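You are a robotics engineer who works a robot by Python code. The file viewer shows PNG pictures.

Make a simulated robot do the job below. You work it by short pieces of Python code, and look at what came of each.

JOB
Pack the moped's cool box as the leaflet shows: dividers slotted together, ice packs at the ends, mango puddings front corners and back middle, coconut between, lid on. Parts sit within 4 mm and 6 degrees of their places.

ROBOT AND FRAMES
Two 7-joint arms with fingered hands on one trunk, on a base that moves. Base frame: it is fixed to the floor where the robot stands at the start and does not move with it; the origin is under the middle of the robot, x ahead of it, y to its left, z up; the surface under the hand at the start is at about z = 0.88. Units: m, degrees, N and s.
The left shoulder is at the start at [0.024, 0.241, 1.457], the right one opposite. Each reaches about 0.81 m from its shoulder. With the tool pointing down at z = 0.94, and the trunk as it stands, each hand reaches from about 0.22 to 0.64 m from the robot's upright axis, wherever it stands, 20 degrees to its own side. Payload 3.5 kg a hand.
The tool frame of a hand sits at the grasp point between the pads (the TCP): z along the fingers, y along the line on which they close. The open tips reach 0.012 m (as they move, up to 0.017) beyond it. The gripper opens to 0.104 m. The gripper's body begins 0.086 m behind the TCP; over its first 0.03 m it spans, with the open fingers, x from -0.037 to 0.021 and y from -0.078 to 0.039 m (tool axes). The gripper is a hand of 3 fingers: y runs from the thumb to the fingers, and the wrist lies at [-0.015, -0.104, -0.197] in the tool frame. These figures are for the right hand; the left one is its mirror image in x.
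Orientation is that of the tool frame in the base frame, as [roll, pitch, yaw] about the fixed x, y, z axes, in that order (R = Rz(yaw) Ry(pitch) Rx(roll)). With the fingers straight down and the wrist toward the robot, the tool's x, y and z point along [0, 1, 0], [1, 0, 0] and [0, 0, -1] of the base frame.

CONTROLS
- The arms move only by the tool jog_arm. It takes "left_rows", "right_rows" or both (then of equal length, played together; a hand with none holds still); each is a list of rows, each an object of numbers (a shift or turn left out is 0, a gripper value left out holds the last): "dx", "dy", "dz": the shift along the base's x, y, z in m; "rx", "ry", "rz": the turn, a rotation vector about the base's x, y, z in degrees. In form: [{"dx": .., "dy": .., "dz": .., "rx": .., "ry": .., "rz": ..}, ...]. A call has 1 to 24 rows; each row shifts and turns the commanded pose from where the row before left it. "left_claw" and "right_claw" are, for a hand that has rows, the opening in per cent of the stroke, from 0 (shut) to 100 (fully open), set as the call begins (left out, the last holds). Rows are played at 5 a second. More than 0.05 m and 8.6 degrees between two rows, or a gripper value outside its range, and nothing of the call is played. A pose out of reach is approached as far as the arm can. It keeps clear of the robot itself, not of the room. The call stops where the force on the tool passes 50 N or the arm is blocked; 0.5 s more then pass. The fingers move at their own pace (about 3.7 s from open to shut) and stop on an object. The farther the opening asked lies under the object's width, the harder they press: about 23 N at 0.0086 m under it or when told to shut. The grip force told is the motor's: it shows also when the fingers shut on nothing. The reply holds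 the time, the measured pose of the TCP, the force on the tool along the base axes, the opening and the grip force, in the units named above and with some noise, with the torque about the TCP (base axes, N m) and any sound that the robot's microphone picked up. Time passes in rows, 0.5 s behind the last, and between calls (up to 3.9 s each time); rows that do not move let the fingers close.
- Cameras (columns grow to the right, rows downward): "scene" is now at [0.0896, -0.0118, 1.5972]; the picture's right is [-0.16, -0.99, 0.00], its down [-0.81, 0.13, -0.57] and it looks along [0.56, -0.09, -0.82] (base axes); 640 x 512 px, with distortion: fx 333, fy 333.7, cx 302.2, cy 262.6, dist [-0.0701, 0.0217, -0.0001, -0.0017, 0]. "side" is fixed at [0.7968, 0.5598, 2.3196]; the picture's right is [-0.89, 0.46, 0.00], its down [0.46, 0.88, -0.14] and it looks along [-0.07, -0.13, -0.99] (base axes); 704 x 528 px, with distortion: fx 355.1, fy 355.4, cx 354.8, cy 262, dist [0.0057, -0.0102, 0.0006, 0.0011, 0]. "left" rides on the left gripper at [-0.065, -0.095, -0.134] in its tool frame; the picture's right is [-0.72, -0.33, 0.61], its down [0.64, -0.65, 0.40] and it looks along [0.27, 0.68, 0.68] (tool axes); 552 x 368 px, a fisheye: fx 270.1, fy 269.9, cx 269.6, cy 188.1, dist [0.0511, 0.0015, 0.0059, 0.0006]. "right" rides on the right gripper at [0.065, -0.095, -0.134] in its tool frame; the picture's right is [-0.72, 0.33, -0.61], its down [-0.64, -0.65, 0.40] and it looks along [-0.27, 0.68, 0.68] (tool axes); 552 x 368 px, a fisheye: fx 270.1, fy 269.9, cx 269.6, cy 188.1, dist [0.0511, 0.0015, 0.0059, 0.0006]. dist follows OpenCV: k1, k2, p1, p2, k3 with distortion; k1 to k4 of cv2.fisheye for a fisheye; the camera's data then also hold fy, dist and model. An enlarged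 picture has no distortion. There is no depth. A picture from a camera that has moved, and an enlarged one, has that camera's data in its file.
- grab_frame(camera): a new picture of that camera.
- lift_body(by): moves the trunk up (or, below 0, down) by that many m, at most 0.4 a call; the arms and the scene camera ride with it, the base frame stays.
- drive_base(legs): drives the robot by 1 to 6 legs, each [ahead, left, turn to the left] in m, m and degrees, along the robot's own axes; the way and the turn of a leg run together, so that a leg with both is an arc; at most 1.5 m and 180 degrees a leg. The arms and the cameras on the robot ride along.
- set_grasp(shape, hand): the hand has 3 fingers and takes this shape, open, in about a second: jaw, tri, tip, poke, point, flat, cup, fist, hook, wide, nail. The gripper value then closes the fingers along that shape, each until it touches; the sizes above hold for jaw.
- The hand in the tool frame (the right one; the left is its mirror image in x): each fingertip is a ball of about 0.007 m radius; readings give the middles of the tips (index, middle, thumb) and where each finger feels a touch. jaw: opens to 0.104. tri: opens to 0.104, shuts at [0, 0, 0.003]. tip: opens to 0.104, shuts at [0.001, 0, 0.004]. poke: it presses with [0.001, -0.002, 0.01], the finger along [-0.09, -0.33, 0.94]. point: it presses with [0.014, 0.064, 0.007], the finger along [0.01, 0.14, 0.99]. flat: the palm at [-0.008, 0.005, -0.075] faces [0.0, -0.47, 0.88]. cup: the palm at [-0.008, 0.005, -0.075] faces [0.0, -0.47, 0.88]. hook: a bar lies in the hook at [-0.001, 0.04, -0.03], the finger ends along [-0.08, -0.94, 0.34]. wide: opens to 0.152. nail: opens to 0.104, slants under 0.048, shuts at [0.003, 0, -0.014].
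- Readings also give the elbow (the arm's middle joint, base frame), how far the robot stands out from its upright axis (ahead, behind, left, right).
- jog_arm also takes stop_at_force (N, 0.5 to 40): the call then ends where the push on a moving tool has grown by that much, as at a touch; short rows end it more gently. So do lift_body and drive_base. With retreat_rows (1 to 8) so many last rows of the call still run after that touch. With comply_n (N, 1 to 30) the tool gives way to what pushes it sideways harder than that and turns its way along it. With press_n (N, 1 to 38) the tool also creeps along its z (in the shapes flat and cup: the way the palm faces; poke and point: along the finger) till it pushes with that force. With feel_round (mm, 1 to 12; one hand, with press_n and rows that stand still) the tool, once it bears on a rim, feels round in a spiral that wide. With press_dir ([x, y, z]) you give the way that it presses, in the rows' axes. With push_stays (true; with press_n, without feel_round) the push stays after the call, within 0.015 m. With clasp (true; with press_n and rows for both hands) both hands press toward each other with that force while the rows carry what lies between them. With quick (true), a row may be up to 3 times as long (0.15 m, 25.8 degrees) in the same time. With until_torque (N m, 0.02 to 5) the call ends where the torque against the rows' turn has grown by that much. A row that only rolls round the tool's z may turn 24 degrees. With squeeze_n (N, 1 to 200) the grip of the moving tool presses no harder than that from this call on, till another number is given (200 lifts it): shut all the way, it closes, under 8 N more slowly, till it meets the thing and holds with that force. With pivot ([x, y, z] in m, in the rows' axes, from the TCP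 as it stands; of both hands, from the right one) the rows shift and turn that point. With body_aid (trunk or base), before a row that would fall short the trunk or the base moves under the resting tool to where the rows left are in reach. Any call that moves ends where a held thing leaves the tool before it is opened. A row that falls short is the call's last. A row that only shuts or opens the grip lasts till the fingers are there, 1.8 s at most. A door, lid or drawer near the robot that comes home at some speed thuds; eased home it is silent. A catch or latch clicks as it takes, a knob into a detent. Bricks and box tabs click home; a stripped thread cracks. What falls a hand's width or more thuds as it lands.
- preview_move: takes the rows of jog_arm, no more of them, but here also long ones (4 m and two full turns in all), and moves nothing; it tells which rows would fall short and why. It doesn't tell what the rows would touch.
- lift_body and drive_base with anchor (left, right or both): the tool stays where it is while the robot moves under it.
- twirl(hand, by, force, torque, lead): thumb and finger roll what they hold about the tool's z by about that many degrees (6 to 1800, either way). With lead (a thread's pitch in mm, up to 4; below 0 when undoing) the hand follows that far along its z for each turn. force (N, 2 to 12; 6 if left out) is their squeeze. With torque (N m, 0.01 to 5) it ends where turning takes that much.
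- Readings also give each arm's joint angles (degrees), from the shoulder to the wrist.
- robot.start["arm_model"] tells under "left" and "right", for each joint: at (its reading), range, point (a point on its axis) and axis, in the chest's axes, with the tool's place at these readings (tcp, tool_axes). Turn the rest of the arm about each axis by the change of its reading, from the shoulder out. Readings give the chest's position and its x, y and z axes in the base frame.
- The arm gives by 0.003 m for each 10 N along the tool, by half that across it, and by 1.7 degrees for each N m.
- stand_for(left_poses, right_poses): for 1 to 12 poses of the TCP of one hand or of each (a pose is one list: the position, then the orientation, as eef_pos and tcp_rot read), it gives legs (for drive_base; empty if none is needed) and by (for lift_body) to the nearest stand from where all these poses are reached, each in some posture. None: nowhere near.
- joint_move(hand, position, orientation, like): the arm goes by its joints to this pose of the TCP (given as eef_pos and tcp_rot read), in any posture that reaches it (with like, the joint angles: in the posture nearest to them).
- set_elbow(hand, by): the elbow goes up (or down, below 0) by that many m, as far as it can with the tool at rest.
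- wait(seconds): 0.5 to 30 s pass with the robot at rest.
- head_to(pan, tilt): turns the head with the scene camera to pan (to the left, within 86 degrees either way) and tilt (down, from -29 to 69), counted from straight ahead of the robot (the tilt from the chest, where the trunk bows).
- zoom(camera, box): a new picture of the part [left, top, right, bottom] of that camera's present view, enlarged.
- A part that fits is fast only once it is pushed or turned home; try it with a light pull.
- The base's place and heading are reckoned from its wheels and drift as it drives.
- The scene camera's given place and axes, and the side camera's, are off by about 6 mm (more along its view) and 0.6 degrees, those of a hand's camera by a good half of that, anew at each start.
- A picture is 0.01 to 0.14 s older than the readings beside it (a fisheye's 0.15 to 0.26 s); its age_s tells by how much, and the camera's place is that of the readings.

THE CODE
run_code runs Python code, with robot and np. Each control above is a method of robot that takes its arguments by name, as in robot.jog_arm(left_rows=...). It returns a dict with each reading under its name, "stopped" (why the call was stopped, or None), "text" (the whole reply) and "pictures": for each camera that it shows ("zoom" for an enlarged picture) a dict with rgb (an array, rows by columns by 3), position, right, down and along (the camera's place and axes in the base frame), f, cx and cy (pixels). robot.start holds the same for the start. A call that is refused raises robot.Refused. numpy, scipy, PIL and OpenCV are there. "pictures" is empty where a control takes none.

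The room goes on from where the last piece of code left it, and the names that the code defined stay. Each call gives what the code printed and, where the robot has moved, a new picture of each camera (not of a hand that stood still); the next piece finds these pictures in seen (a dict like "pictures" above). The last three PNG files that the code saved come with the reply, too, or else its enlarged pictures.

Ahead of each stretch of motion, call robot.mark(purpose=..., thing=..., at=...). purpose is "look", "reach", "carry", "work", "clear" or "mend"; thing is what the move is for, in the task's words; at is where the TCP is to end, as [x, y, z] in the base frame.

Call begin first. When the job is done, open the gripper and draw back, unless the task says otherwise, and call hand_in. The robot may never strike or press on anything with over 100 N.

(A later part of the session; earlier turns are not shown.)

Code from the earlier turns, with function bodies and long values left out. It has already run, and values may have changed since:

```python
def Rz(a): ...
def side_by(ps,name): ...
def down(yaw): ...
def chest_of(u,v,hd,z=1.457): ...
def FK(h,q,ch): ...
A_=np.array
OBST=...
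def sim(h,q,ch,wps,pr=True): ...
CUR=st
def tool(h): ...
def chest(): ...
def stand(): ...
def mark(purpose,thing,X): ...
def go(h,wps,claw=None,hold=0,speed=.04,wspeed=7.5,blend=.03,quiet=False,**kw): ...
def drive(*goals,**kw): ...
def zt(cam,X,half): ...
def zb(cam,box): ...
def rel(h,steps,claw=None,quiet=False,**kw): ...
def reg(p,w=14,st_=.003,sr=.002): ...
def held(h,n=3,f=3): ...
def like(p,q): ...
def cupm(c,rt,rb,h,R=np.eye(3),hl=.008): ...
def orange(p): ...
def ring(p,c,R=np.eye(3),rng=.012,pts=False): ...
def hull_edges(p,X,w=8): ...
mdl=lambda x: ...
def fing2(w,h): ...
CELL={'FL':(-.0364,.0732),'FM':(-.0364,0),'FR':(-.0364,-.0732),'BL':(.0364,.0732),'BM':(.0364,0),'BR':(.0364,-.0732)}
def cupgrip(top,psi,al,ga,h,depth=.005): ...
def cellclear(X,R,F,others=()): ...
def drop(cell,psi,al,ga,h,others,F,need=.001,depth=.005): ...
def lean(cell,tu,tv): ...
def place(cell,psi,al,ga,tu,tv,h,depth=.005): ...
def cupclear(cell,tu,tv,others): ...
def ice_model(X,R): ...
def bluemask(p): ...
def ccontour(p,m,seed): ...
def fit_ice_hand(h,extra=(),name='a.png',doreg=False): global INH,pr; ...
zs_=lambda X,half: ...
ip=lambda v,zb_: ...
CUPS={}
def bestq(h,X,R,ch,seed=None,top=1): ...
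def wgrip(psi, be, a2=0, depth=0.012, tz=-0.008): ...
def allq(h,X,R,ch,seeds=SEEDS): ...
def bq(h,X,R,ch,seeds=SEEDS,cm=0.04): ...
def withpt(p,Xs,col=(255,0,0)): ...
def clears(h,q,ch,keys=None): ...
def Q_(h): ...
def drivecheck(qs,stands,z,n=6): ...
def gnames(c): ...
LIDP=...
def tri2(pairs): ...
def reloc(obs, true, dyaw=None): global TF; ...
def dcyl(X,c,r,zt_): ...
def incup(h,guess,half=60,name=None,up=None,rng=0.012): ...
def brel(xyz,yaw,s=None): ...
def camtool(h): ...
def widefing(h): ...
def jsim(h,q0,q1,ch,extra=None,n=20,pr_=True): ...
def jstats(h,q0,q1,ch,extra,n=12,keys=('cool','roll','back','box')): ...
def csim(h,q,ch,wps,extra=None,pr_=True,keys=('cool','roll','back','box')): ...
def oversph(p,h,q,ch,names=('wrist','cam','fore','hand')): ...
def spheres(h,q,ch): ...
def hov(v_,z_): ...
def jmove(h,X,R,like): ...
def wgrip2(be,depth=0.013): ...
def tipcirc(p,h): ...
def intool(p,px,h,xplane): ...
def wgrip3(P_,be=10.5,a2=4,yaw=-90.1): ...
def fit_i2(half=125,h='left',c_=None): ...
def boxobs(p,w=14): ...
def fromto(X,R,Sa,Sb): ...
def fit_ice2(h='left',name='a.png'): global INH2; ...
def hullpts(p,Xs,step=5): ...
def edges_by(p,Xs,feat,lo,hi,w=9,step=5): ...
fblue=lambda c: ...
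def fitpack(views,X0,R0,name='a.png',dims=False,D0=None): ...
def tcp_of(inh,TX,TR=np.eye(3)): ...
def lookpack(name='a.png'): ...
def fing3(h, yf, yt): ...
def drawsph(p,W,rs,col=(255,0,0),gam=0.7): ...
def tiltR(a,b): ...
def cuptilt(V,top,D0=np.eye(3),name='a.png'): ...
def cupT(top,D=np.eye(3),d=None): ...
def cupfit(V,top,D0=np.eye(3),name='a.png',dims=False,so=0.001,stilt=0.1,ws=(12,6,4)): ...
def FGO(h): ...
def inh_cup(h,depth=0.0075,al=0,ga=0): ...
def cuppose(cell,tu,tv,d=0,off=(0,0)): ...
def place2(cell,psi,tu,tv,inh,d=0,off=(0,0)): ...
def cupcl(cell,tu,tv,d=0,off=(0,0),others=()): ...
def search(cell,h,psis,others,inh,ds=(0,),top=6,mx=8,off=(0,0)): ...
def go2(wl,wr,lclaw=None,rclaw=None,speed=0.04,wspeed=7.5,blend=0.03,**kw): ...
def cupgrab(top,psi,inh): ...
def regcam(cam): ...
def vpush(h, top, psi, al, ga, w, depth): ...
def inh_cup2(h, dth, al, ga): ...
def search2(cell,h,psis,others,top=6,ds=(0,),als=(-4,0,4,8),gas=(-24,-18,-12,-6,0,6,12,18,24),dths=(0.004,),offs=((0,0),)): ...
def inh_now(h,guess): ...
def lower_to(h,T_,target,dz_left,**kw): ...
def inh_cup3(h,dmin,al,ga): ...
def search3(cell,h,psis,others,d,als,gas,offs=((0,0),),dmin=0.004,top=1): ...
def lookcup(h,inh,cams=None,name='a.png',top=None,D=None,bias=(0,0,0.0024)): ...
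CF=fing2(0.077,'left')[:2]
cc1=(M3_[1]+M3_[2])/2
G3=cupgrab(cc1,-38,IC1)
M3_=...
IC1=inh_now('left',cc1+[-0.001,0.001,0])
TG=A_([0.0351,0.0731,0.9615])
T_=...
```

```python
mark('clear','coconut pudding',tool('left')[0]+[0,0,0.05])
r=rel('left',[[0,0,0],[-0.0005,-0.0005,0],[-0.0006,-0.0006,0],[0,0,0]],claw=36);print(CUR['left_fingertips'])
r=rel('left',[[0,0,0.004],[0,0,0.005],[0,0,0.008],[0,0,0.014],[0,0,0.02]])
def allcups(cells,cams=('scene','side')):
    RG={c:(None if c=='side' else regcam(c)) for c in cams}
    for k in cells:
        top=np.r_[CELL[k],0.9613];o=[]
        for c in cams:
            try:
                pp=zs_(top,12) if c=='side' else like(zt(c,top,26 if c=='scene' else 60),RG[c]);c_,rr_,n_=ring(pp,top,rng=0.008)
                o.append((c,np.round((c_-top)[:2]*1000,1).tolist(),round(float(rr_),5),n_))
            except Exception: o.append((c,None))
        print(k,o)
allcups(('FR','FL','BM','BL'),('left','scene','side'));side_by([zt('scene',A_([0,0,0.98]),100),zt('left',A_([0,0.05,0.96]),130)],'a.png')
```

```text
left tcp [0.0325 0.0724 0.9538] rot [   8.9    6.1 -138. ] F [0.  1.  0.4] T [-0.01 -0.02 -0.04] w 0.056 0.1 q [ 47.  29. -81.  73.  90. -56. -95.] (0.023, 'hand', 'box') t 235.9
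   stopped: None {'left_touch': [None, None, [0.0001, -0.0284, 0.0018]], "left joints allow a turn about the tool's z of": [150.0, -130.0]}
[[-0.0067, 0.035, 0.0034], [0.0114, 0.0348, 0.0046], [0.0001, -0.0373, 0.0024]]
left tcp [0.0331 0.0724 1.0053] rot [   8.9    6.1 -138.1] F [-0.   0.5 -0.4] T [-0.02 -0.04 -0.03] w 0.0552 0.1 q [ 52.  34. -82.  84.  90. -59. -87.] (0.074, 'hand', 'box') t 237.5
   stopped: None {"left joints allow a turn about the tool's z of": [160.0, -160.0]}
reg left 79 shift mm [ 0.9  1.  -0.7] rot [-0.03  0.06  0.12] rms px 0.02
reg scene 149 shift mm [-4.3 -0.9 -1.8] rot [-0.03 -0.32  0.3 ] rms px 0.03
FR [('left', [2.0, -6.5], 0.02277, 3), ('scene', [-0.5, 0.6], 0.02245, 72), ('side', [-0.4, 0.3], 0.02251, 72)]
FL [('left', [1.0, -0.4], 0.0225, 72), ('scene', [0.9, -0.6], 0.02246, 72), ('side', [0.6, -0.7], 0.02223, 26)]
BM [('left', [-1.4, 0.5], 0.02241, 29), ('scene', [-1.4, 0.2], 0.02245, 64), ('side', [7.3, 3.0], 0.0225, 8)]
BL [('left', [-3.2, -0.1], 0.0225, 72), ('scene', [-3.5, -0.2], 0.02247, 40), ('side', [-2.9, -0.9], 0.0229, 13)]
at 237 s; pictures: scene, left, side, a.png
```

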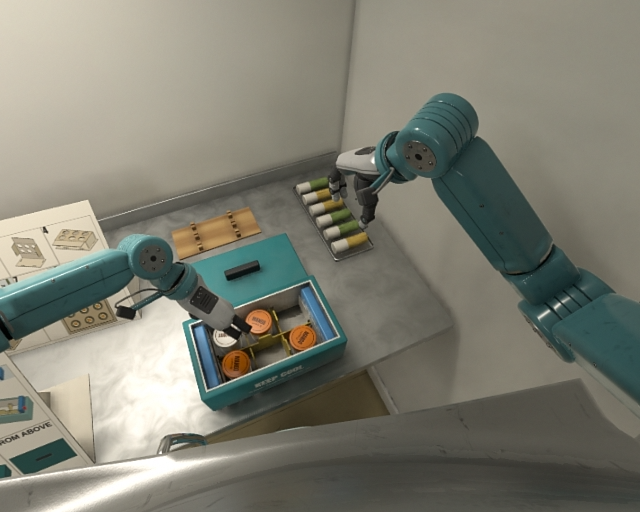

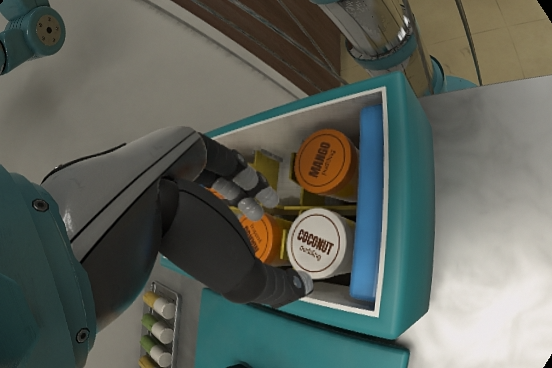

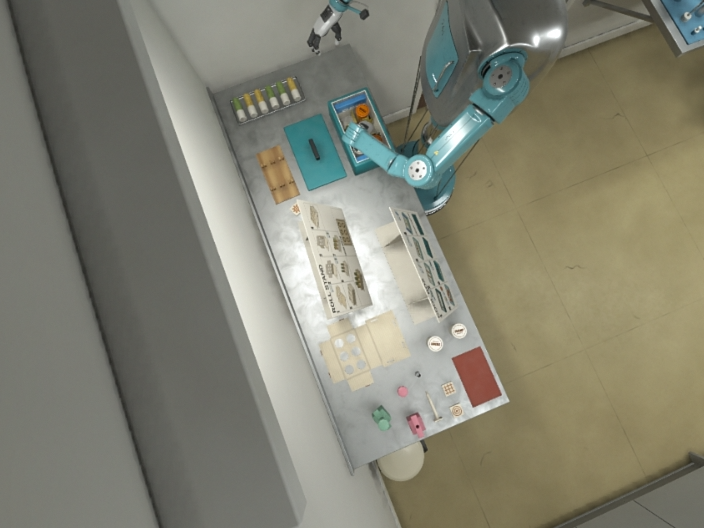

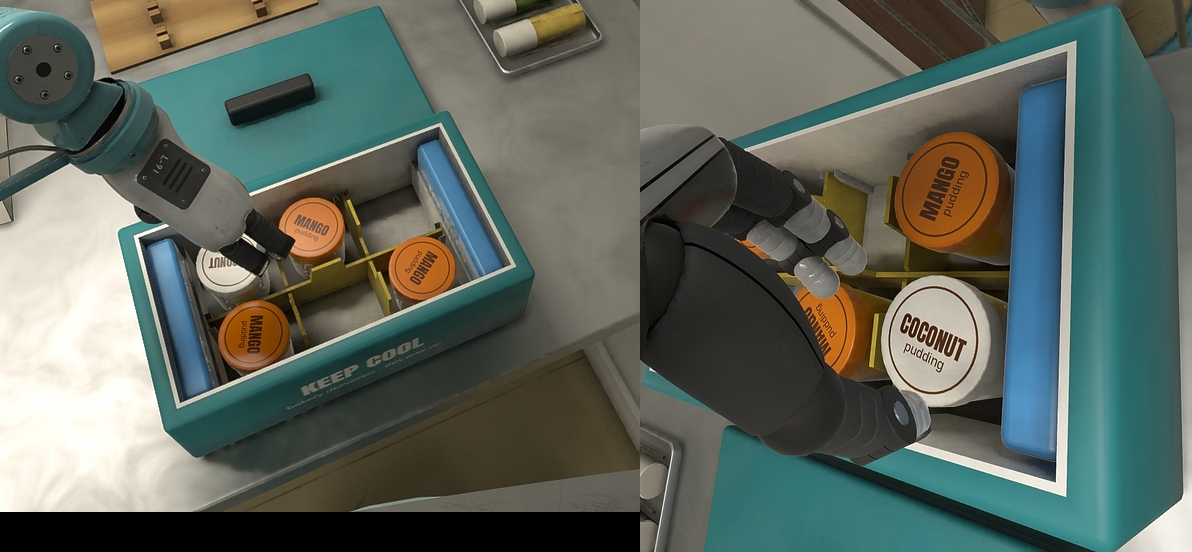

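```python
topn=A_([0.0331,0.0730,0.9613]);o=[]
for ps_ in (-135,-140,-145,-150):
  for al in (16,22,26,30):
    for ga in (-9,-4,0,6):
      for dep in (0.004,0.007):
        _,_,_,n_=vpush('left',topn,ps_,al,ga,0.0555,dep);topc=topn-np.r_[n_*0.0028,0]
        X1,R1,F,n_=vpush('left',topc,ps_,al,ga,0.0555,dep);X0=X1+np.r_[n_*0.0052,0]
        ot=('FL','BM');c1=cellclear(X1,R1,F,ot);c0=cellclear(X0,R1,F,ot);th=A_([n.startswith('th') for n in F[2]])
        ct=(dcyl(F[0][th]@R1.T+X0,topn,0.0277,0.9616)-F[1][th]).min()
        o.append((round(float(min(c0[0],c1[0],ct))*1000,1),ps_,al,ga,dep,c0[1:],c1[1:],round(float(c0[0])*1000,1),round(float(c1[0])*1000,1),round(float(ct)*1000,1)))
o.sort(reverse=True)
for al in (16,22,26,30):
    for k in [k for k in o if k[2]==al][:3]: print(k)
```

```text
(3.0, -140, 16, 0, 0.004, ('cupFL', 'idx0'), ('wallB', 'th0'), 3.0, 3.5, 8.7)
(2.7, -135, 16, -9, 0.004, ('cupFL', 'idx0'), ('iceL', 'th0'), 2.9, 2.7, 8.4)
(2.6, -135, 16, -4, 0.004, ('tab11', 'mid0'), ('tab11', 'mid0'), 3.8, 2.6, 8.6)
(3.4, -140, 22, 6, 0.007, ('cupFL', 'idx0'), ('tab11', 'mid0'), 4.2, 3.4, 12.4)
(3.4, -140, 22, 6, 0.004, ('tab11', 'mid0'), ('tab11', 'mid0'), 4.7, 3.4, 15.4)
(2.8, -135, 22, -4, 0.004, ('tab11', 'mid0'), ('tab11', 'mid0'), 4.0, 2.8, 15.0)
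(3.1, -140, 26, 6, 0.007, ('cupFL', 'idx0'), ('tab11', 'mid0'), 4.2, 3.1, 16.8)
(3.1, -140, 26, 6, 0.004, ('tab11', 'mid0'), ('tab11', 'mid0'), 4.5, 3.1, 19.8)
(2.9, -135, 26, -4, 0.004, ('cupFL', 'idx0'), ('tab11', 'mid0'), 3.7, 2.9, 19.5)
(3.0, -135, 30, -4, 0.004, ('cupFL', 'idx0'), ('tab11', 'mid0'), 3.4, 3.0, 23.8)
(2.9, -140, 30, 6, 0.007, ('tab11', 'mid0'), ('tab11', 'mid0'), 4.2, 2.9, 21.2)
(2.9, -140, 30, 6, 0.004, ('tab11', 'mid0'), ('tab11', 'mid0'), 4.2, 2.9, 24.2)
at 237 s; pictures: none, as the robot has not moved
```

```python
_,c_,c3=incup('left',topn);off=(c_+c3)/2-topn;print('offset of the readings',off)
topc=A_([0.0359,0.0742,0.9613])
X1,R1,F,n_=vpush('left',topc+off,-141,20,3,0.0555,0.0055);X0=vpush('left',topn+off,-141,20,3,0.0555,0.0055)[0]+np.r_[n_*0.0024,0]
mark('mend','coconut pudding',X1)
r=go('left',[(X0+[0,0,0.022],R1),(X0,R1,0.007)],speed=0.015,blend=0.005)
_,c_,c3=incup('left',topn+off);off=(c_+c3)/2-topn;X,R=tool('left');print(off,[np.hypot(*(t_-(topn+off))[:2])-0.0347 for t_ in (A_(CUR['left_fingertips'])@R.T+X)[:2]])
X1=vpush('left',topc+off,-141,20,3,0.0555,0.0055)[0];d=X1-X;print(d)
if np.linalg.norm(d[:2])<0.008:
    r=rel('left',[[d[0]/3,d[1]/3,0]]*3+[[0,0,0]])
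    allcups(('FL','BM','BL'),('left','scene'))
```

```text
ring [0.0322 0.0718 0.9613] r 0.02258 72 scaled [0.0322 0.0719 0.9614] in tool mm [-6.8  5.7 43.1] [-6.9  5.7 43. ]
offset of the readings [-0.0009 -0.0012  0.0001]
left tcp [0.028  0.0709 0.97  ] rot [  -2.9   20.1 -141.1] F [ 0.1  0.3 -0.2] T [-0.01  0.01 -0.01] w 0.0552 0.0 q [ 55.  22. -90.  75.  78. -67. -73.] (0.034, 'hand', 'box') t 239.2
   stopped: None {"left joints allow a turn about the tool's z of": [120.0, -170.0]}
ring [0.0315 0.074  0.9614] r 0.02190 46 scaled [0.0318 0.0719 0.9562] in tool mm [ 0.4 -1.4  9.7] [ 2.4  1.4 14.1]
[-0.0014 -0.0001 -0.0025] [np.float64(0.0020410726464097292), np.float64(0.0018319101064802265)]
[ 0.0034  0.0033 -0.0016]
left tcp [0.0295 0.0727 0.9699] rot [  -2.9   20.1 -141.1] F [ 0.5 -1.3 -0.1] T [ 0.01  0.   -0.03] w 0.0551 0.0 q [ 55.  22. -90.  75.  79. -67. -74.] (0.034, 'hand', 'box') t 240.1
   stopped: None {'left_touch': [None, [0.008, 0.0293, 0.0064], None], "left joints allow a turn about the tool's z of": [120.0, -180.0]}
reg left 69 shift mm [-0.5  3.2  2.5] rot [-0.03  0.    0.15] rms px 0.02
reg scene 148 shift mm [-3.9 -0.6 -1.9] rot [-0.05 -0.3   0.29] rms px 0.04
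FL [('left', [1.0, -0.0], 0.02255, 72), ('scene', [0.9, -0.6], 0.02246, 72)]
BM [('left', [71.8, -43.9], 0.1124, 10), ('scene', [-1.4, 0.3], 0.02247, 51)]
BL [('left', [-3.1, 0.3], 0.02256, 48), ('scene', [-3.5, -0.3], 0.02249, 41)]
at 240 s; pictures: scene, left, side, 916_zoom.png, 918_zoom.png, 920_zoom.png
```

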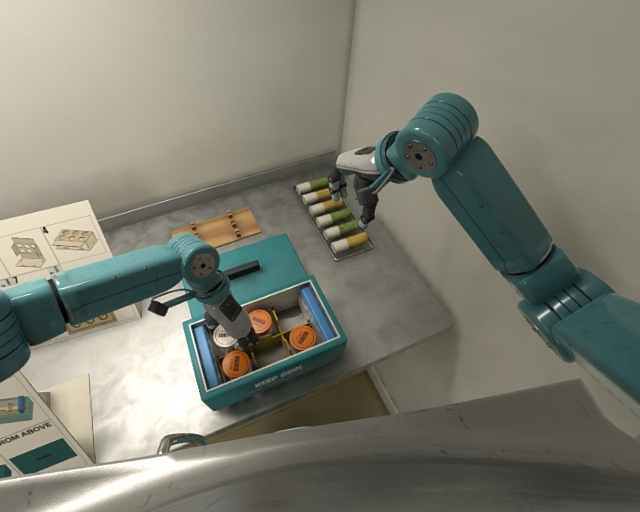

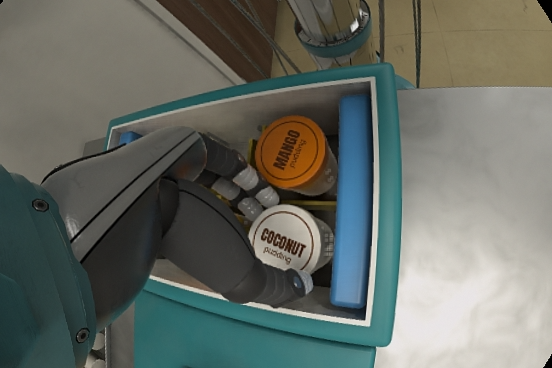

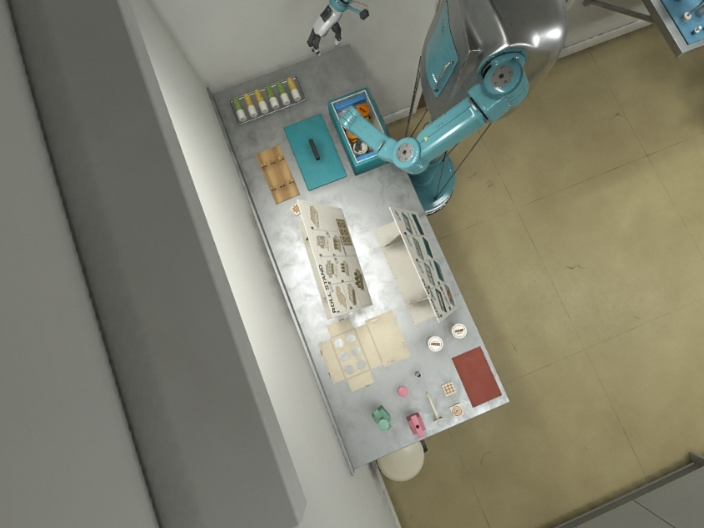

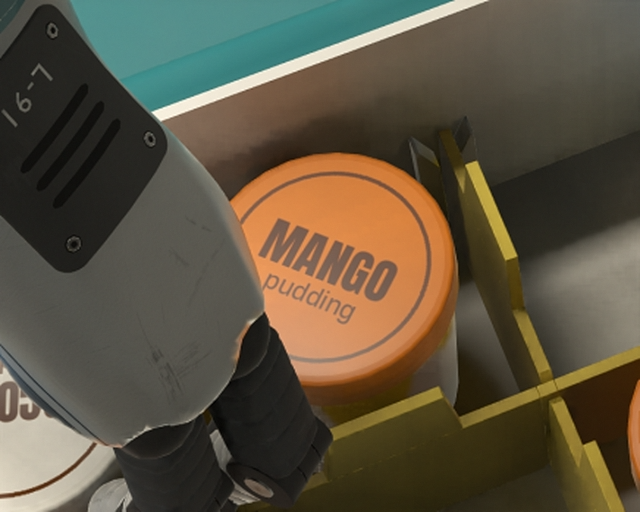

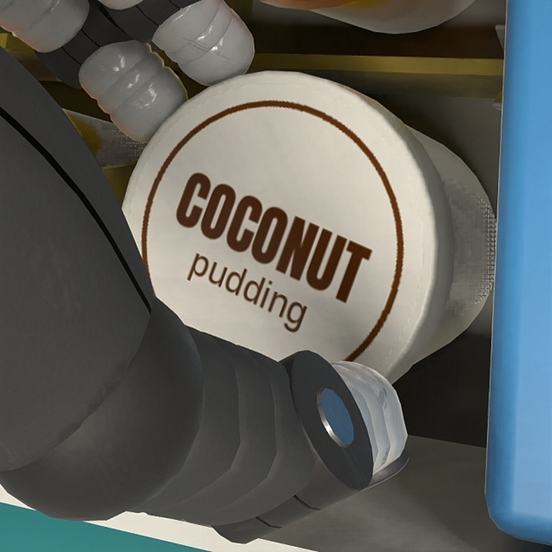

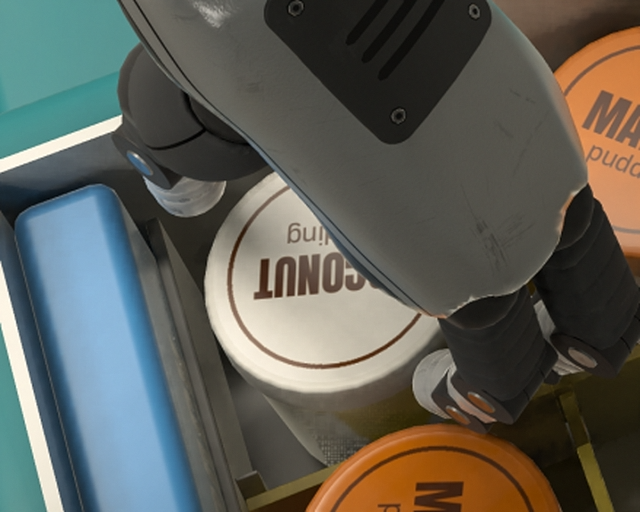

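```python
r=rel('left',[[0.0016,0.0002,0]]*2+[[0,0,0]])
allcups(('FL','BM','BL'),('left','scene'));side_by([zt('left',A_([0.03,0.06,0.96]),90)],'a.png')
```

```text
left tcp [0.034  0.0738 0.9691] rot [  -2.9   20.1 -141.1] F [-0.1 -0.2 -0.3] T [0.02 0.01 0.02] w 0.0552 0.1 q [ 55.  22. -90.  74.  79. -67. -75.] (0.034, 'hand', 'box') t 240.8
   stopped: None {"left joints allow a turn about the tool's z of": [120.0, -180.0]}
reg left 67 shift mm [0.2 1.5 1.2] rot [-0.04 -0.    0.18] rms px 0.01
reg scene 148 shift mm [-4.  -1.  -1.9] rot [-0.02 -0.31  0.3 ] rms px 0.04
FL [('left', [1.1, -0.0], 0.02256, 72), ('scene', [0.9, -0.6], 0.02246, 72)]
BM [('left', [174.7, -91.8], 0.22312, 9), ('scene', [-1.4, 0.3], 0.02248, 53)]
BL [('left', [-1.0, 1.8], 0.02257, 49), ('scene', [-0.8, 1.5], 0.02244, 44)]
at 241 s; pictures: scene, left, side, a.png
```

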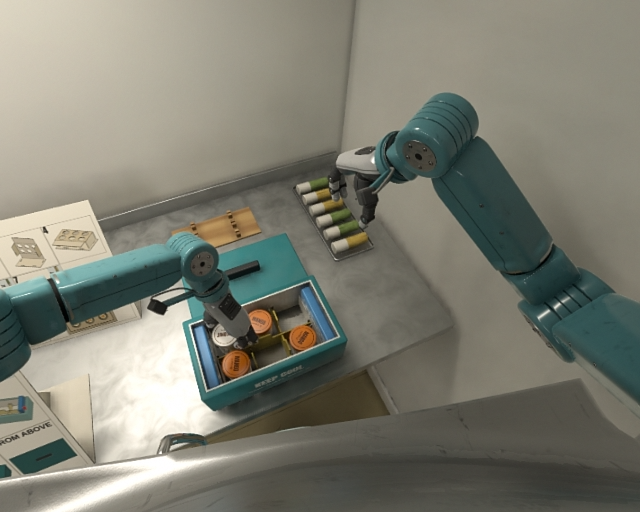

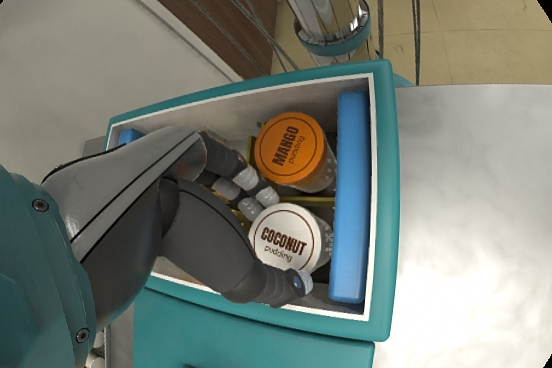

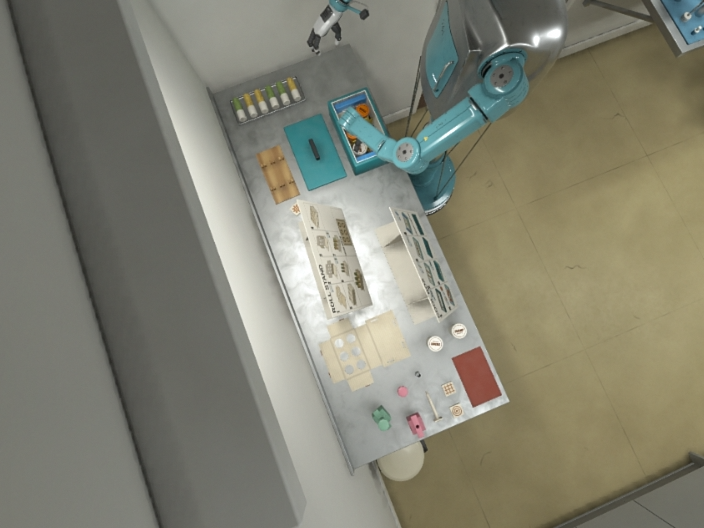

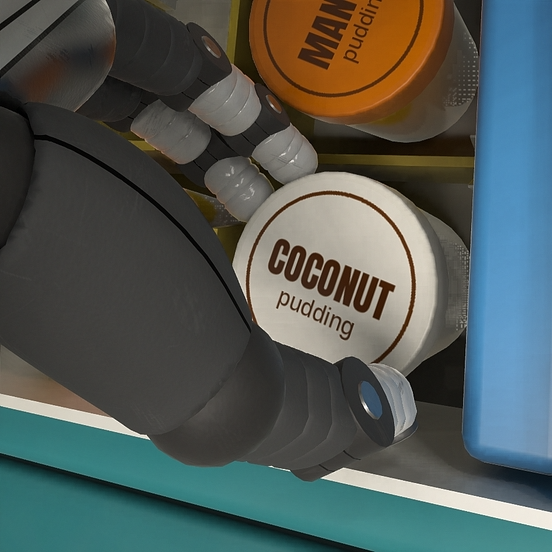

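```python
print(OBST['rwall'](A_([[0,0,1.2]])))
ICR=inh_cup3('right',0.0045,6,-9);ICL=inh_cup3('left',0.004,0,10)
X,R=tool('left');ch=chest();S_=stand()
XTL,_=brel([0.45,0.14,1.215],0);GL=cupgrab(CUPS['c2'],-42,ICL);GRr=cupgrab(CUPS['c3'],22,ICR)
WL=[(X+[-0.002,-0.0015,0.003],R),(X+[-0.003,-0.002,0.03],R),(XTL,GL[1])]
ql,w=csim('left',Q_('left'),ch,WL,CF,False);print(np.round(ql),w,XTL)
SD=A_([-0.38,0.99,-14.4,S_[3]]);drivecheck({'left':ql,'right':Q_('right')},[S_[:3],SD[:3]],S_[3],16)
cD=chest_of(*SD);CFR=fing2(0.077,'right')[:2]
XCR,_=brel([0.42,-0.17,1.25],0,SD);XCL,_=brel([0.42,0.13,1.25],0,SD)
qr,w=csim('right',Q_('right'),cD,[(GRr[0]+[-0.01,-0.02,0.16],GRr[1]),(GRr[0]+[0,0,0.04],GRr[1]),GRr],CFR,False);print('R grab',np.round(qr),w,FK('right',Q_('right'),cD)[0])
qr,w=csim('right',qr,cD,[(GRr[0]+[-0.01,-0.01,0.13],GRr[1]),(XCR,Rz(20)@GRr[1])],CFR,False);print('R carry',np.round(qr),w,XCR)
ql,w=csim('left',ql,cD,[(GL[0]+[0,0,0.06],GL[1]),GL],CF,False);print('L grab',np.round(ql),w)
ql,w=csim('left',ql,cD,[(GL[0]+[0,0,0.05],GL[1]),(XCL,GL[1])],CF,False);print('L carry',np.round(ql),w,XCL)
XBR,RBR=place2('BR',138,0,0,ICR,0,(-0.001,0));XFM,RFM=place2('FM',-48,0,0,ICL,0.004)
for S2 in [(-0.34,0.06,12),(-0.33,0.10,15),(-0.34,0.03,20),(-0.32,0.08,5),(-0.32,0.12,0)]:
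    print(S2);c2=chest_of(*S2,S_[3]);drivecheck({'left':ql,'right':qr},[SD[:3],S2],S_[3],16)
    _=sim('left',ql,c2,[('h',XFM+[0,0,0.1],RFM),('p',XFM,RFM),('u',XFM+[0,0,0.06],RFM),('lid',A_([0.21,0,1.0]),down(0)),('lid',A_([0.21,0,0.92]),down(0))])
    _=sim('right',qr,c2,[('h',XBR+[0,0,0.1],RBR),('p',XBR,RBR),('u',XBR+[0,0,0.06],RBR),('lidh',A_([0.21,0,1.0]),down(0)),('lid',A_([0.21,0,0.92]),down(0)),('lidu',A_([0.2,0,1.07]),down(0)),('over',A_([0,0,1.06]),down(0)),('on',A_([0,0,1.01]),down(0))])
```

```text
[-0.34  0.06 12.  ] umax -0.340 {'left': (0.158, 'hand', 'cool'), 'right': (0.072, 'elbow', 'rwall')}
  h [ 48.  10. -87. 101.  36. -56.  35.] err 0.000 marg 20.0 (0.128, 'hand', 'box') elbow [-0.15  0.37  1.26]
  p [ 41.   7. -92.  82.  32. -40.  30.] err 0.000 marg 30.0 (0.028, 'hand', 'box') elbow [-0.18  0.35  1.24]
  u [ 45.   9. -89.  94.  34. -50.  33.] err 0.000 marg 31.0 (0.058, 'hand', 'box') elbow [-0.16  0.37  1.25]
  lid [ 54. -23. -84.  27.  19. -45.  63.] err 0.041 marg 0.0 (0.073, 'hand', 'box') elbow [-0.13  0.21  1.31]
  lid [ 47. -23. -84.  21.  10. -36.  68.] err 0.072 marg 0.0 (0.024, 'hand', 'box') elbow [-0.15  0.2   1.29]
  h [ 26.  46. -42. 103.  81. -83. -93.] err 0.000 marg 23.0 (0.03, 'elbow', 'rwall') elbow [-0.11 -0.34  1.28]
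  p [  22.   39.  -46.   86.   76.  -74. -106.] err 0.000 marg 35.0 (0.025, 'hand', 'box') elbow [-0.12 -0.31  1.24]
  u [ 24.  43. -44.  97.  79. -79. -98.] err 0.000 marg 36.0 (0.046, 'elbow', 'rwall') elbow [-0.12 -0.33  1.26]
  lidh [ 20.   3. -18.  79. -10. -65.  32.] err 0.000 marg 26.0 (0.046, 'elbow', 'rwall') elbow [-0.14 -0.15  1.19]
  lid [ 22.   1. -18.  59. -14. -48.  38.] err 0.000 marg 24.0 (0.058, 'hand', 'box') elbow [-0.13 -0.13  1.2 ]
  lidu [ 20.   3. -17.  93.  -9. -79.  29.] err 0.000 marg 25.0 (0.067, 'hand', 'box') elbow [-0.14 -0.15  1.19]
  over [-12.   5. -29. 128. -25. -85.  36.] err 0.000 marg 16.0 (0.125, 'hand', 'box') elbow [-0.31 -0.19  1.17]
  on [-14.   7. -29. 120. -26. -75.  41.] err 0.000 marg 20.0 (0.075, 'hand', 'box') elbow [-0.31 -0.2   1.17]
(-0.33, 0.1, 15)
[ 0.046 -0.9   29.4  ] end [-0.33  0.1  15.  ] umax -0.330 {'left': (0.157, 'hand', 'cool'), 'right': (0.128, 'elbow', 'rwall')}
  h [ 48.   1. -90.  94.  35. -56.  37.] err 0.000 marg 19.0 (0.128, 'hand', 'box') elbow [-0.15  0.38  1.26]
  p [ 41.  -2. -95.  76.  32. -40.  31.] err 0.000 marg 21.0 (0.028, 'hand', 'box') elbow [-0.17  0.35  1.24]
  u [ 45.   0. -92.  88.  33. -50.  35.] err 0.000 marg 22.0 (0.058, 'hand', 'box') elbow [-0.16  0.37  1.25]
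  lid [ 56. -23. -97.  33.  25. -48.  72.] err 0.083 marg 0.0 (0.07, 'hand', 'box') elbow [-0.12  0.26  1.31]
  lid [ 48. -23. -97.  27.  16. -39.  76.] err 0.104 marg 0.0 (0.019, 'hand', 'box') elbow [-0.14  0.25  1.29]
  h [ 16.  56. -35. 108.  85. -79. -96.] err 0.000 marg 22.0 (0.044, 'elbow', 'rwall') elbow [-0.11 -0.34  1.3 ]
  p [  14.   47.  -40.   91.   79.  -72. -108.] err 0.000 marg 39.0 (0.025, 'hand', 'box') elbow [-0.12 -0.3   1.26]
  u [  14.   53.  -37.  102.   82.  -76. -101.] err 0.000 marg 39.0 (0.054, 'elbow', 'rwall') elbow [-0.12 -0.33  1.28]
  lidh [ 13.   9. -13.  89.  -6. -66.  30.] err 0.000 marg 32.0 (0.054, 'elbow', 'rwall') elbow [-0.15 -0.14  1.18]
  lid [ 14.   7. -13.  70. -10. -50.  34.] err 0.000 marg 30.0 (0.058, 'hand', 'box') elbow [-0.14 -0.13  1.18]
  lidu [ 14.  10. -12. 102.  -4. -80.  27.] err 0.000 marg 31.0 (0.067, 'hand', 'box') elbow [-0.14 -0.14  1.18]
  over [-20.  10. -22. 135. -21. -82.  36.] err 0.000 marg 9.0 (0.125, 'hand', 'box') elbow [-0.31 -0.18  1.18]
  on [-22.  11. -21. 126. -22. -72.  40.] err 0.000 marg 13.0 (0.075, 'hand', 'box') elbow [-0.32 -0.19  1.18]
(-0.34, 0.03, 20)
[-0.007 -0.975 34.4  ] end [-0.34  0.03 20.  ] umax -0.340 {'left': (0.161, 'hand', 'cool'), 'right': (0.087, 'elbow', 'rwall')}
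  h [ 50.   8. -88.  98.  43. -53.  26.] err 0.000 marg 20.0 (0.128, 'hand', 'box') elbow [-0.19  0.36  1.27]
  p [ 42.   5. -93.  79.  42. -38.  18.] err 0.000 marg 28.0 (0.028, 'hand', 'box') elbow [-0.21  0.33  1.24]
  u [ 46.   7. -90.  91.  42. -48.  23.] err 0.000 marg 29.0 (0.058, 'hand', 'box') elbow [-0.2   0.35  1.26]
  lid [ 57. -23. -94.  31.  28. -43.  64.] err 0.059 marg 0.0 (0.073, 'hand', 'box') elbow [-0.14  0.21  1.32]
  lid [ 49. -23. -94.  24.  18. -34.  68.] err 0.086 marg 0.0 (0.022, 'hand', 'box') elbow [-0.17  0.2   1.29]
  h [ 19.  52. -39. 110.  81. -77. -86.] err 0.000 marg 22.0 (0.013, 'elbow', 'rwall') elbow [-0.08 -0.37  1.28]
  p [ 16.  44. -43.  92.  76. -69. -99.] err 0.000 marg 39.0 (0.021, 'elbow', 'rwall') elbow [-0.09 -0.34  1.25]
  u [ 17.  49. -40. 104.  78. -73. -91.] err 0.000 marg 40.0 (0.022, 'elbow', 'rwall') elbow [-0.09 -0.36  1.27]
  lidh [ 16.   4. -13.  85. -13. -67.  35.] err 0.000 marg 27.0 (0.021, 'elbow', 'rwall') elbow [-0.13 -0.16  1.18]
  lid [ 17.   3. -13.  66. -17. -51.  41.] err 0.000 marg 26.0 (0.058, 'hand', 'box') elbow [-0.13 -0.15  1.19]
  lidu [ 16.   4. -12.  99. -12. -81.  31.] err 0.000 marg 26.0 (0.067, 'hand', 'box') elbow [-0.13 -0.16  1.19]
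  over [-16.   2. -27. 129. -31. -86.  40.] err 0.000 marg 15.0 (0.125, 'hand', 'box') elbow [-0.29 -0.2   1.17]
  on [-17.   4. -27. 121. -31. -76.  46.] err 0.000 marg 19.0 (0.075, 'hand', 'box') elbow [-0.3  -0.21  1.17]
(-0.32, 0.08, 5)
[ 0.135 -0.906 19.4  ] end [-0.32  0.08  5.  ] umax -0.320 {'left': (0.152, 'hand', 'cool'), 'right': (0.059, 'elbow', 'rwall')}
  h [ 45.  13. -87. 107.  28. -60.  45.] err 0.000 marg 19.0 (0.128, 'hand', 'box') elbow [-0.11  0.38  1.25]
  p [ 38.  11. -91.  89.  22. -44.  42.] err 0.000 marg 34.0 (0.028, 'hand', 'box') elbow [-0.14  0.37  1.23]
  u [ 42.  13. -89. 100.  25. -54.  44.] err 0.000 marg 35.0 (0.058, 'hand', 'box') elbow [-0.12  0.38  1.24]
  lid [ 56. -23. -90.  26.  24. -48.  71.] err 0.011 marg 0.0 (0.073, 'hand', 'box') elbow [-0.09  0.2   1.32]
  lid [ 48. -23. -90.  19.  15. -37.  76.] err 0.046 marg 0.0 (0.035, 'hand', 'box') elbow [-0.11  0.2   1.29]
  h [ 30.  42. -46. 101.  80. -86. -96.] err 0.000 marg 23.0 (0.034, 'elbow', 'rwall') elbow [-0.13 -0.33  1.27]
  p [  26.   35.  -50.   84.   75.  -77. -109.] err 0.000 marg 32.0 (0.025, 'hand', 'box') elbow [-0.14 -0.3   1.24]
  u [  28.   40.  -48.   95.   78.  -82. -101.] err 0.000 marg 33.0 (0.055, 'hand', 'box') elbow [-0.13 -0.32  1.26]
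  lidh [ 21.   0. -21.  78. -10. -63.  29.] err 0.000 marg 23.0 (0.059, 'elbow', 'rwall') elbow [-0.15 -0.13  1.19]
  lid [ 23.  -2. -22.  58. -13. -46.  34.] err 0.000 marg 21.0 (0.058, 'hand', 'box') elbow [-0.14 -0.12  1.2 ]
  lidu [ 21.   1. -21.  92.  -8. -78.  26.] err 0.000 marg 23.0 (0.067, 'hand', 'box') elbow [-0.15 -0.14  1.19]
  over [-12.   6. -32. 129. -23. -83.  33.] err 0.000 marg 15.0 (0.125, 'hand', 'box') elbow [-0.32 -0.17  1.17]
  on [-14.   7. -31. 120. -24. -73.  37.] err 0.000 marg 20.0 (0.075, 'hand', 'box') elbow [-0.33 -0.18  1.17]
(-0.32, 0.12, 0)
[ 0.169 -0.858 14.4  ] end [-0.32  0.12  0.  ] umax -0.320 {'left': (0.15, 'hand', 'cool'), 'right': (0.079, 'elbow', 'rwall')}
  h [ 45.  10. -87. 104.  24. -62.  51.] err 0.000 marg 19.0 (0.112, 'elbow', 'cool') elbow [-0.08  0.39  1.25]
  p [ 38.   7. -91.  86.  18. -46.  49.] err 0.000 marg 30.0 (0.028, 'hand', 'box') elbow [-0.11  0.37  1.23]
  u [ 42.   9. -89.  98.  21. -56.  50.] err 0.000 marg 32.0 (0.058, 'hand', 'box') elbow [-0.1   0.39  1.24]
  lid [ 56. -23. -90.  26.  24. -50.  75.] err 0.017 marg 0.0 (0.073, 'hand', 'box') elbow [-0.08  0.22  1.32]
  lid [ 49. -23. -90.  19.  15. -39.  80.] err 0.052 marg 0.0 (0.036, 'hand', 'box') elbow [-0.1   0.22  1.29]
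  h [  33.   40.  -47.   96.   82.  -90. -103.] err 0.000 marg 24.0 (0.059, 'elbow', 'rwall') elbow [-0.15 -0.3   1.27]
  p [  29.   34.  -50.   78.   76.  -80. -116.] err 0.000 marg 28.0 (0.025, 'hand', 'box') elbow [-0.15 -0.26  1.24]
  u [  31.   38.  -48.   90.   79.  -86. -108.] err 0.000 marg 29.0 (0.055, 'hand', 'box') elbow [-0.15 -0.29  1.26]
  lidh [ 23.   2. -23.  75.  -4. -61.  25.] err 0.000 marg 25.0 (0.073, 'hand', 'box') elbow [-0.16 -0.12  1.2 ]
  lid [ 25.  -1. -24.  54.  -8. -44.  29.] err 0.000 marg 22.0 (0.058, 'hand', 'box') elbow [-0.15 -0.1   1.21]
  lidu [ 23.   3. -23.  90.  -3. -76.  23.] err 0.000 marg 24.0 (0.067, 'hand', 'box') elbow [-0.15 -0.12  1.2 ]
  over [-11.  11. -30. 129. -16. -82.  30.] err 0.000 marg 15.0 (0.125, 'hand', 'box') elbow [-0.33 -0.16  1.17]
  on [-13.  12. -30. 120. -17. -72.  33.] err 0.000 marg 19.0 (0.075, 'hand', 'box') elbow [-0.34 -0.16  1.17]
at 241 s; pictures: none, as the robot has not moved
```

```python
print(OBST['rwall'](A_([[0,0,1.2]])))
ql,w=csim('left',Q_('left'),ch,WL,CF,False,('cool','roll'));print(np.round(ql),w,XTL)
drivecheck({'left':ql,'right':Q_('right')},[S_[:3],SD[:3]],S_[3],16)
print([clears('right',Q_('right'),chest_of(-0.372,v_,-14.4,S_[3]),('cool','roll')) for v_ in (0.7,0.9)])
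qr,w=csim('right',Q_('right'),cD,[(GRr[0]+[-0.01,-0.02,0.16],GRr[1]),(GRr[0]+[0,0,0.04],GRr[1]),GRr],CFR,True);print('R grab',np.round(qr),w,FK('right',Q_('right'),cD)[0])
qr,w=csim('right',qr,cD,[(GRr[0]+[-0.01,-0.01,0.13],GRr[1]),(XCR,Rz(20)@GRr[1])],CFR,False);print('R carry',np.round(qr),w,XCR)
ql,w=csim('left',ql,cD,[(GL[0]+[0,0,0.06],GL[1]),GL],CF,False);print('L grab',np.round(ql),w)
ql,w=csim('left',ql,cD,[(GL[0]+[0,0,0.05],GL[1]),(XCL,GL[1])],CF,False);print('L carry',np.round(ql),w,XCL)
```

```text
[0.45]
[ 61.  50. -66. 115.  61. -62.  37.] 0.12 [0.1065 0.082  1.215 ]
[-0.248  0.897  0.139] end [ -0.38   0.99 -14.4 ] umax -0.364 {'left': (0.114, 'hand', 'cool'), 'right': (0.028, 'elbow', 'rwall')}
[{'cool': (0.119, 'hand'), 'roll': (0.305, 'hand')}, {'cool': (0.119, 'hand'), 'roll': (0.318, 'hand')}]
[0.019 0.764 1.188] [ 33  25 -36 119  28 -93  24] e 0.000 {} (0.027, 'cool')
[0.002 0.792 1.166] [ 31  24 -41 121  24 -93  24] e 0.000 {} (0.008, 'cool')
[-0.015  0.82   1.144] [ 29  22 -46 121  20 -93  24] e 0.000 {'cool': (0.071, 'hand')} (0.012, 'cool')
[-0.032  0.848  1.122] [ 28  20 -52 121  16 -93  24] e 0.000 {'cool': (0.077, 'hand')} (0.036, 'cool')
[-0.049  0.876  1.1  ] [ 26  17 -57 120  11 -92  24] e 0.000 {} (0.066, 'cool')
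[-0.047  0.882  1.066] [ 24  17 -59 114   9 -86  25] e 0.000 {} (0.067, 'cool')
[-0.044  0.888  1.031] [ 22  16 -61 108   6 -80  25] e 0.000 {} (0.073, 'cool')
[-0.041  0.894  0.997] [ 21  15 -62 102   4 -73  26] e 0.000 {'cool': (0.078, 'hand')} (0.07, 'cool')
[-0.039  0.896  0.98 ] [ 21  14 -63  98   3 -70  26] e 0.000 {'cool': (0.077, 'hand')} (0.067, 'cool')
[-0.039  0.896  0.953] [ 20  14 -64  93   1 -65  27] e 0.000 {'cool': (0.072, 'hand')} (0.061, 'cool')
[-0.039  0.896  0.94 ] [ 19  13 -64  90   1 -62  27] e 0.000 {'cool': (0.07, 'hand')} (0.059, 'cool')
R grab [ 19.  13. -64.  90.   1. -62.  27.] 0.008 [0.036  0.7354 1.2095]
R carry [ 44.  38. -33. 121.  59. -94.  -6.] 0.033 [-0.0155  0.7209  1.25  ]
L grab [ 41.  19. -78.  71.  30. -34.  41.] 0.079
L carry [ 63.  51. -63. 123.  61. -69.  44.] 0.081 [0.0591 1.0115 1.25  ]
at 241 s; pictures: none, as the robot has not moved
```

```python
X,R=tool('left');mark('clear','coconut pudding',XTL)
r=go('left',[(X+[-0.002,-0.0015,0.002],R,0.003),(X+[-0.003,-0.002,0.02],R,0.008),(X+[0,-0.002,0.05],R,0.02),(XTL,GL[1])],blend=0.004)
allcups(('FR','FL','BM','BL'))
SD=A_([-0.38,1.06,-14.4,S_[3]]);drivecheck({'left':Q_('left'),'right':Q_('right')},[stand()[:3],SD[:3]],stand()[3],16)
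LIDP['scene2']=like(zt('scene',A_([0.21,0,0.9]),75),regcam('scene'));LIDP['side2']=zs_(A_([0.21,0,0.9]),45)
side_by([zt('scene',A_([0,0,0.98]),100)],'a.png')
```

```text
left tcp [0.1071 0.0813 1.2172] rot [-10.2   0.  -41.7] F [-0.4 -1.1  0.7] T [-0.02  0.03  0.03] w 0.0544 0.1 q [ 62.  50. -66. 115.  61. -62.  38.] (0.165, 'elbow', 'cool') t 245.2
   stopped: None {"left joints allow a turn about the tool's z of": [180.0, -170.0]}
reg scene 160 shift mm [-4.7 -1.3 -2.1] rot [ 0.01 -0.37  0.3 ] rms px 0.02
FR [('scene', [-0.5, 0.6], 0.02246, 72), ('side', [-2.1, -5.2], 0.02243, 9)]
FL [('scene', [0.9, -0.6], 0.02248, 63), ('side', [1.1, -0.5], 0.02239, 34)]
BM [('scene', [-1.4, 0.2], 0.02247, 72), ('side', [-1.3, 0.1], 0.02251, 58)]
BL [('scene', [-0.6, 1.5], 0.0225, 72), ('side', [-0.5, 1.6], 0.02253, 72)]
[-0.265  0.965  0.139] end [ -0.38   1.06 -14.4 ] umax -0.364 {'left': (0.116, 'hand', 'cool'), 'right': (0.028, 'elbow', 'rwall')}
reg scene 160 shift mm [-4.7 -1.5 -2. ] rot [ 0.03 -0.37  0.3 ] rms px 0.03
at 245 s; pictures: scene, left, side, a.png
```

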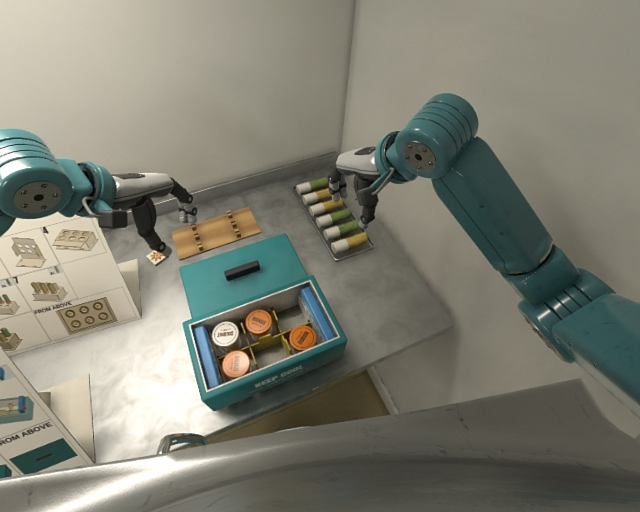

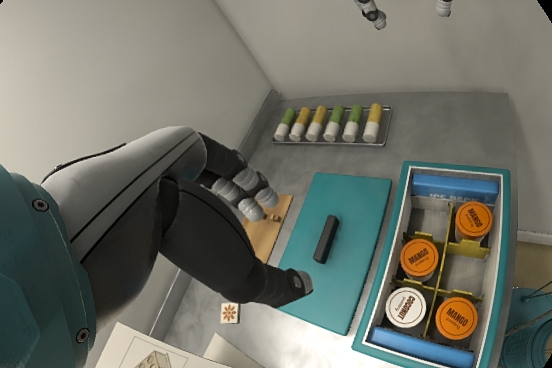

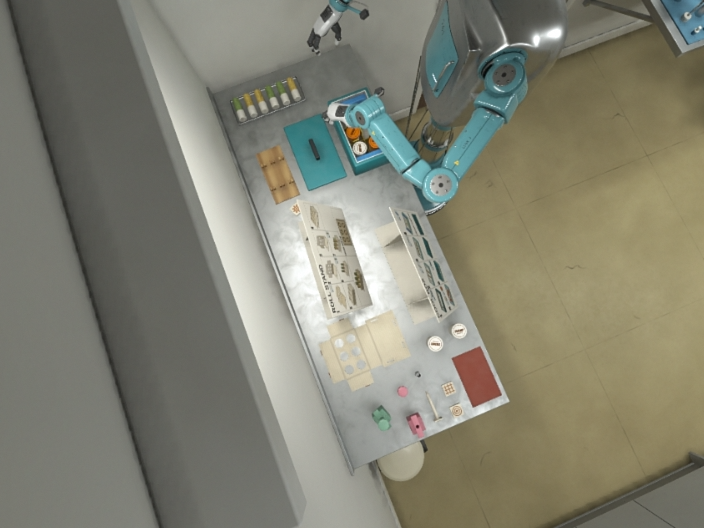

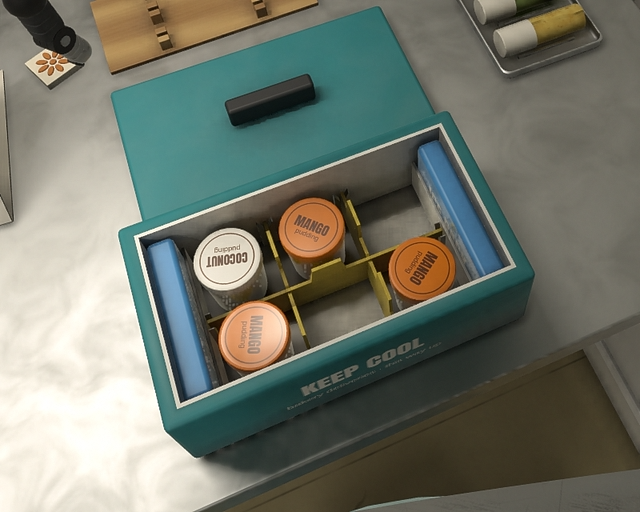

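```python
LIDP['left2']=like(zt('left',A_([0.21,0,0.9]),95),reg(zt('left',A_([0,0,0.98]),115),14,0.005,0.005))
mark('reach','coconut pudding',CUPS['c3'])
r=drive(list(SD[:3]))
ob_=[]
for k_ in ('c2','c3'):
    print(k_,'side',ring(zt('side',CUPS[k_],14),CUPS[k_]))
    for cam in ('scene','left','right'):
        try:
            c_=ring(zt(cam,CUPS[k_],45),CUPS[k_],rng=0.035);print(k_,cam,c_)
            if c_[2]>50: ob_.append((c_[0],CUPS[k_]))
        except Exception as ex: print(k_,cam,'no')
```

```text
reg left 160 shift mm [-1.3  1.4 -1.2] rot [ 0.35  0.02 -0.42] rms px 0.19
drive [[-0.265, 0.965, 0.139]] None [ -0.3778   1.0501 -14.7389   1.4672] {}
c2 side (array([0.064 , 0.9037, 0.945 ]), np.float64(0.02261493507000416), 72)
c2 scene (array([0.0723, 0.8906, 0.945 ]), np.float64(0.02251266449395661), 72)
c2 left (array([0.0721, 0.8879, 0.945 ]), np.float64(0.022574596748466062), 53)
c2 right (array([0.0754, 0.8905, 0.945 ]), np.float64(0.02261040710551526), 72)
c3 side (array([-0.0394,  0.894 ,  0.945 ]), np.float64(0.022617073660149034), 58)
c3 scene (array([-0.0307,  0.8811,  0.945 ]), np.float64(0.022532735790794987), 56)
c3 left (array([-0.0312,  0.8783,  0.945 ]), np.float64(0.022600945366254278), 72)
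c3 right (array([-0.0281,  0.8814,  0.945 ]), np.float64(0.02261218030870102), 72)
at 251 s; pictures: scene, right, left, side, 986_zoom.png, 988_zoom.png, 990_zoom.png
```

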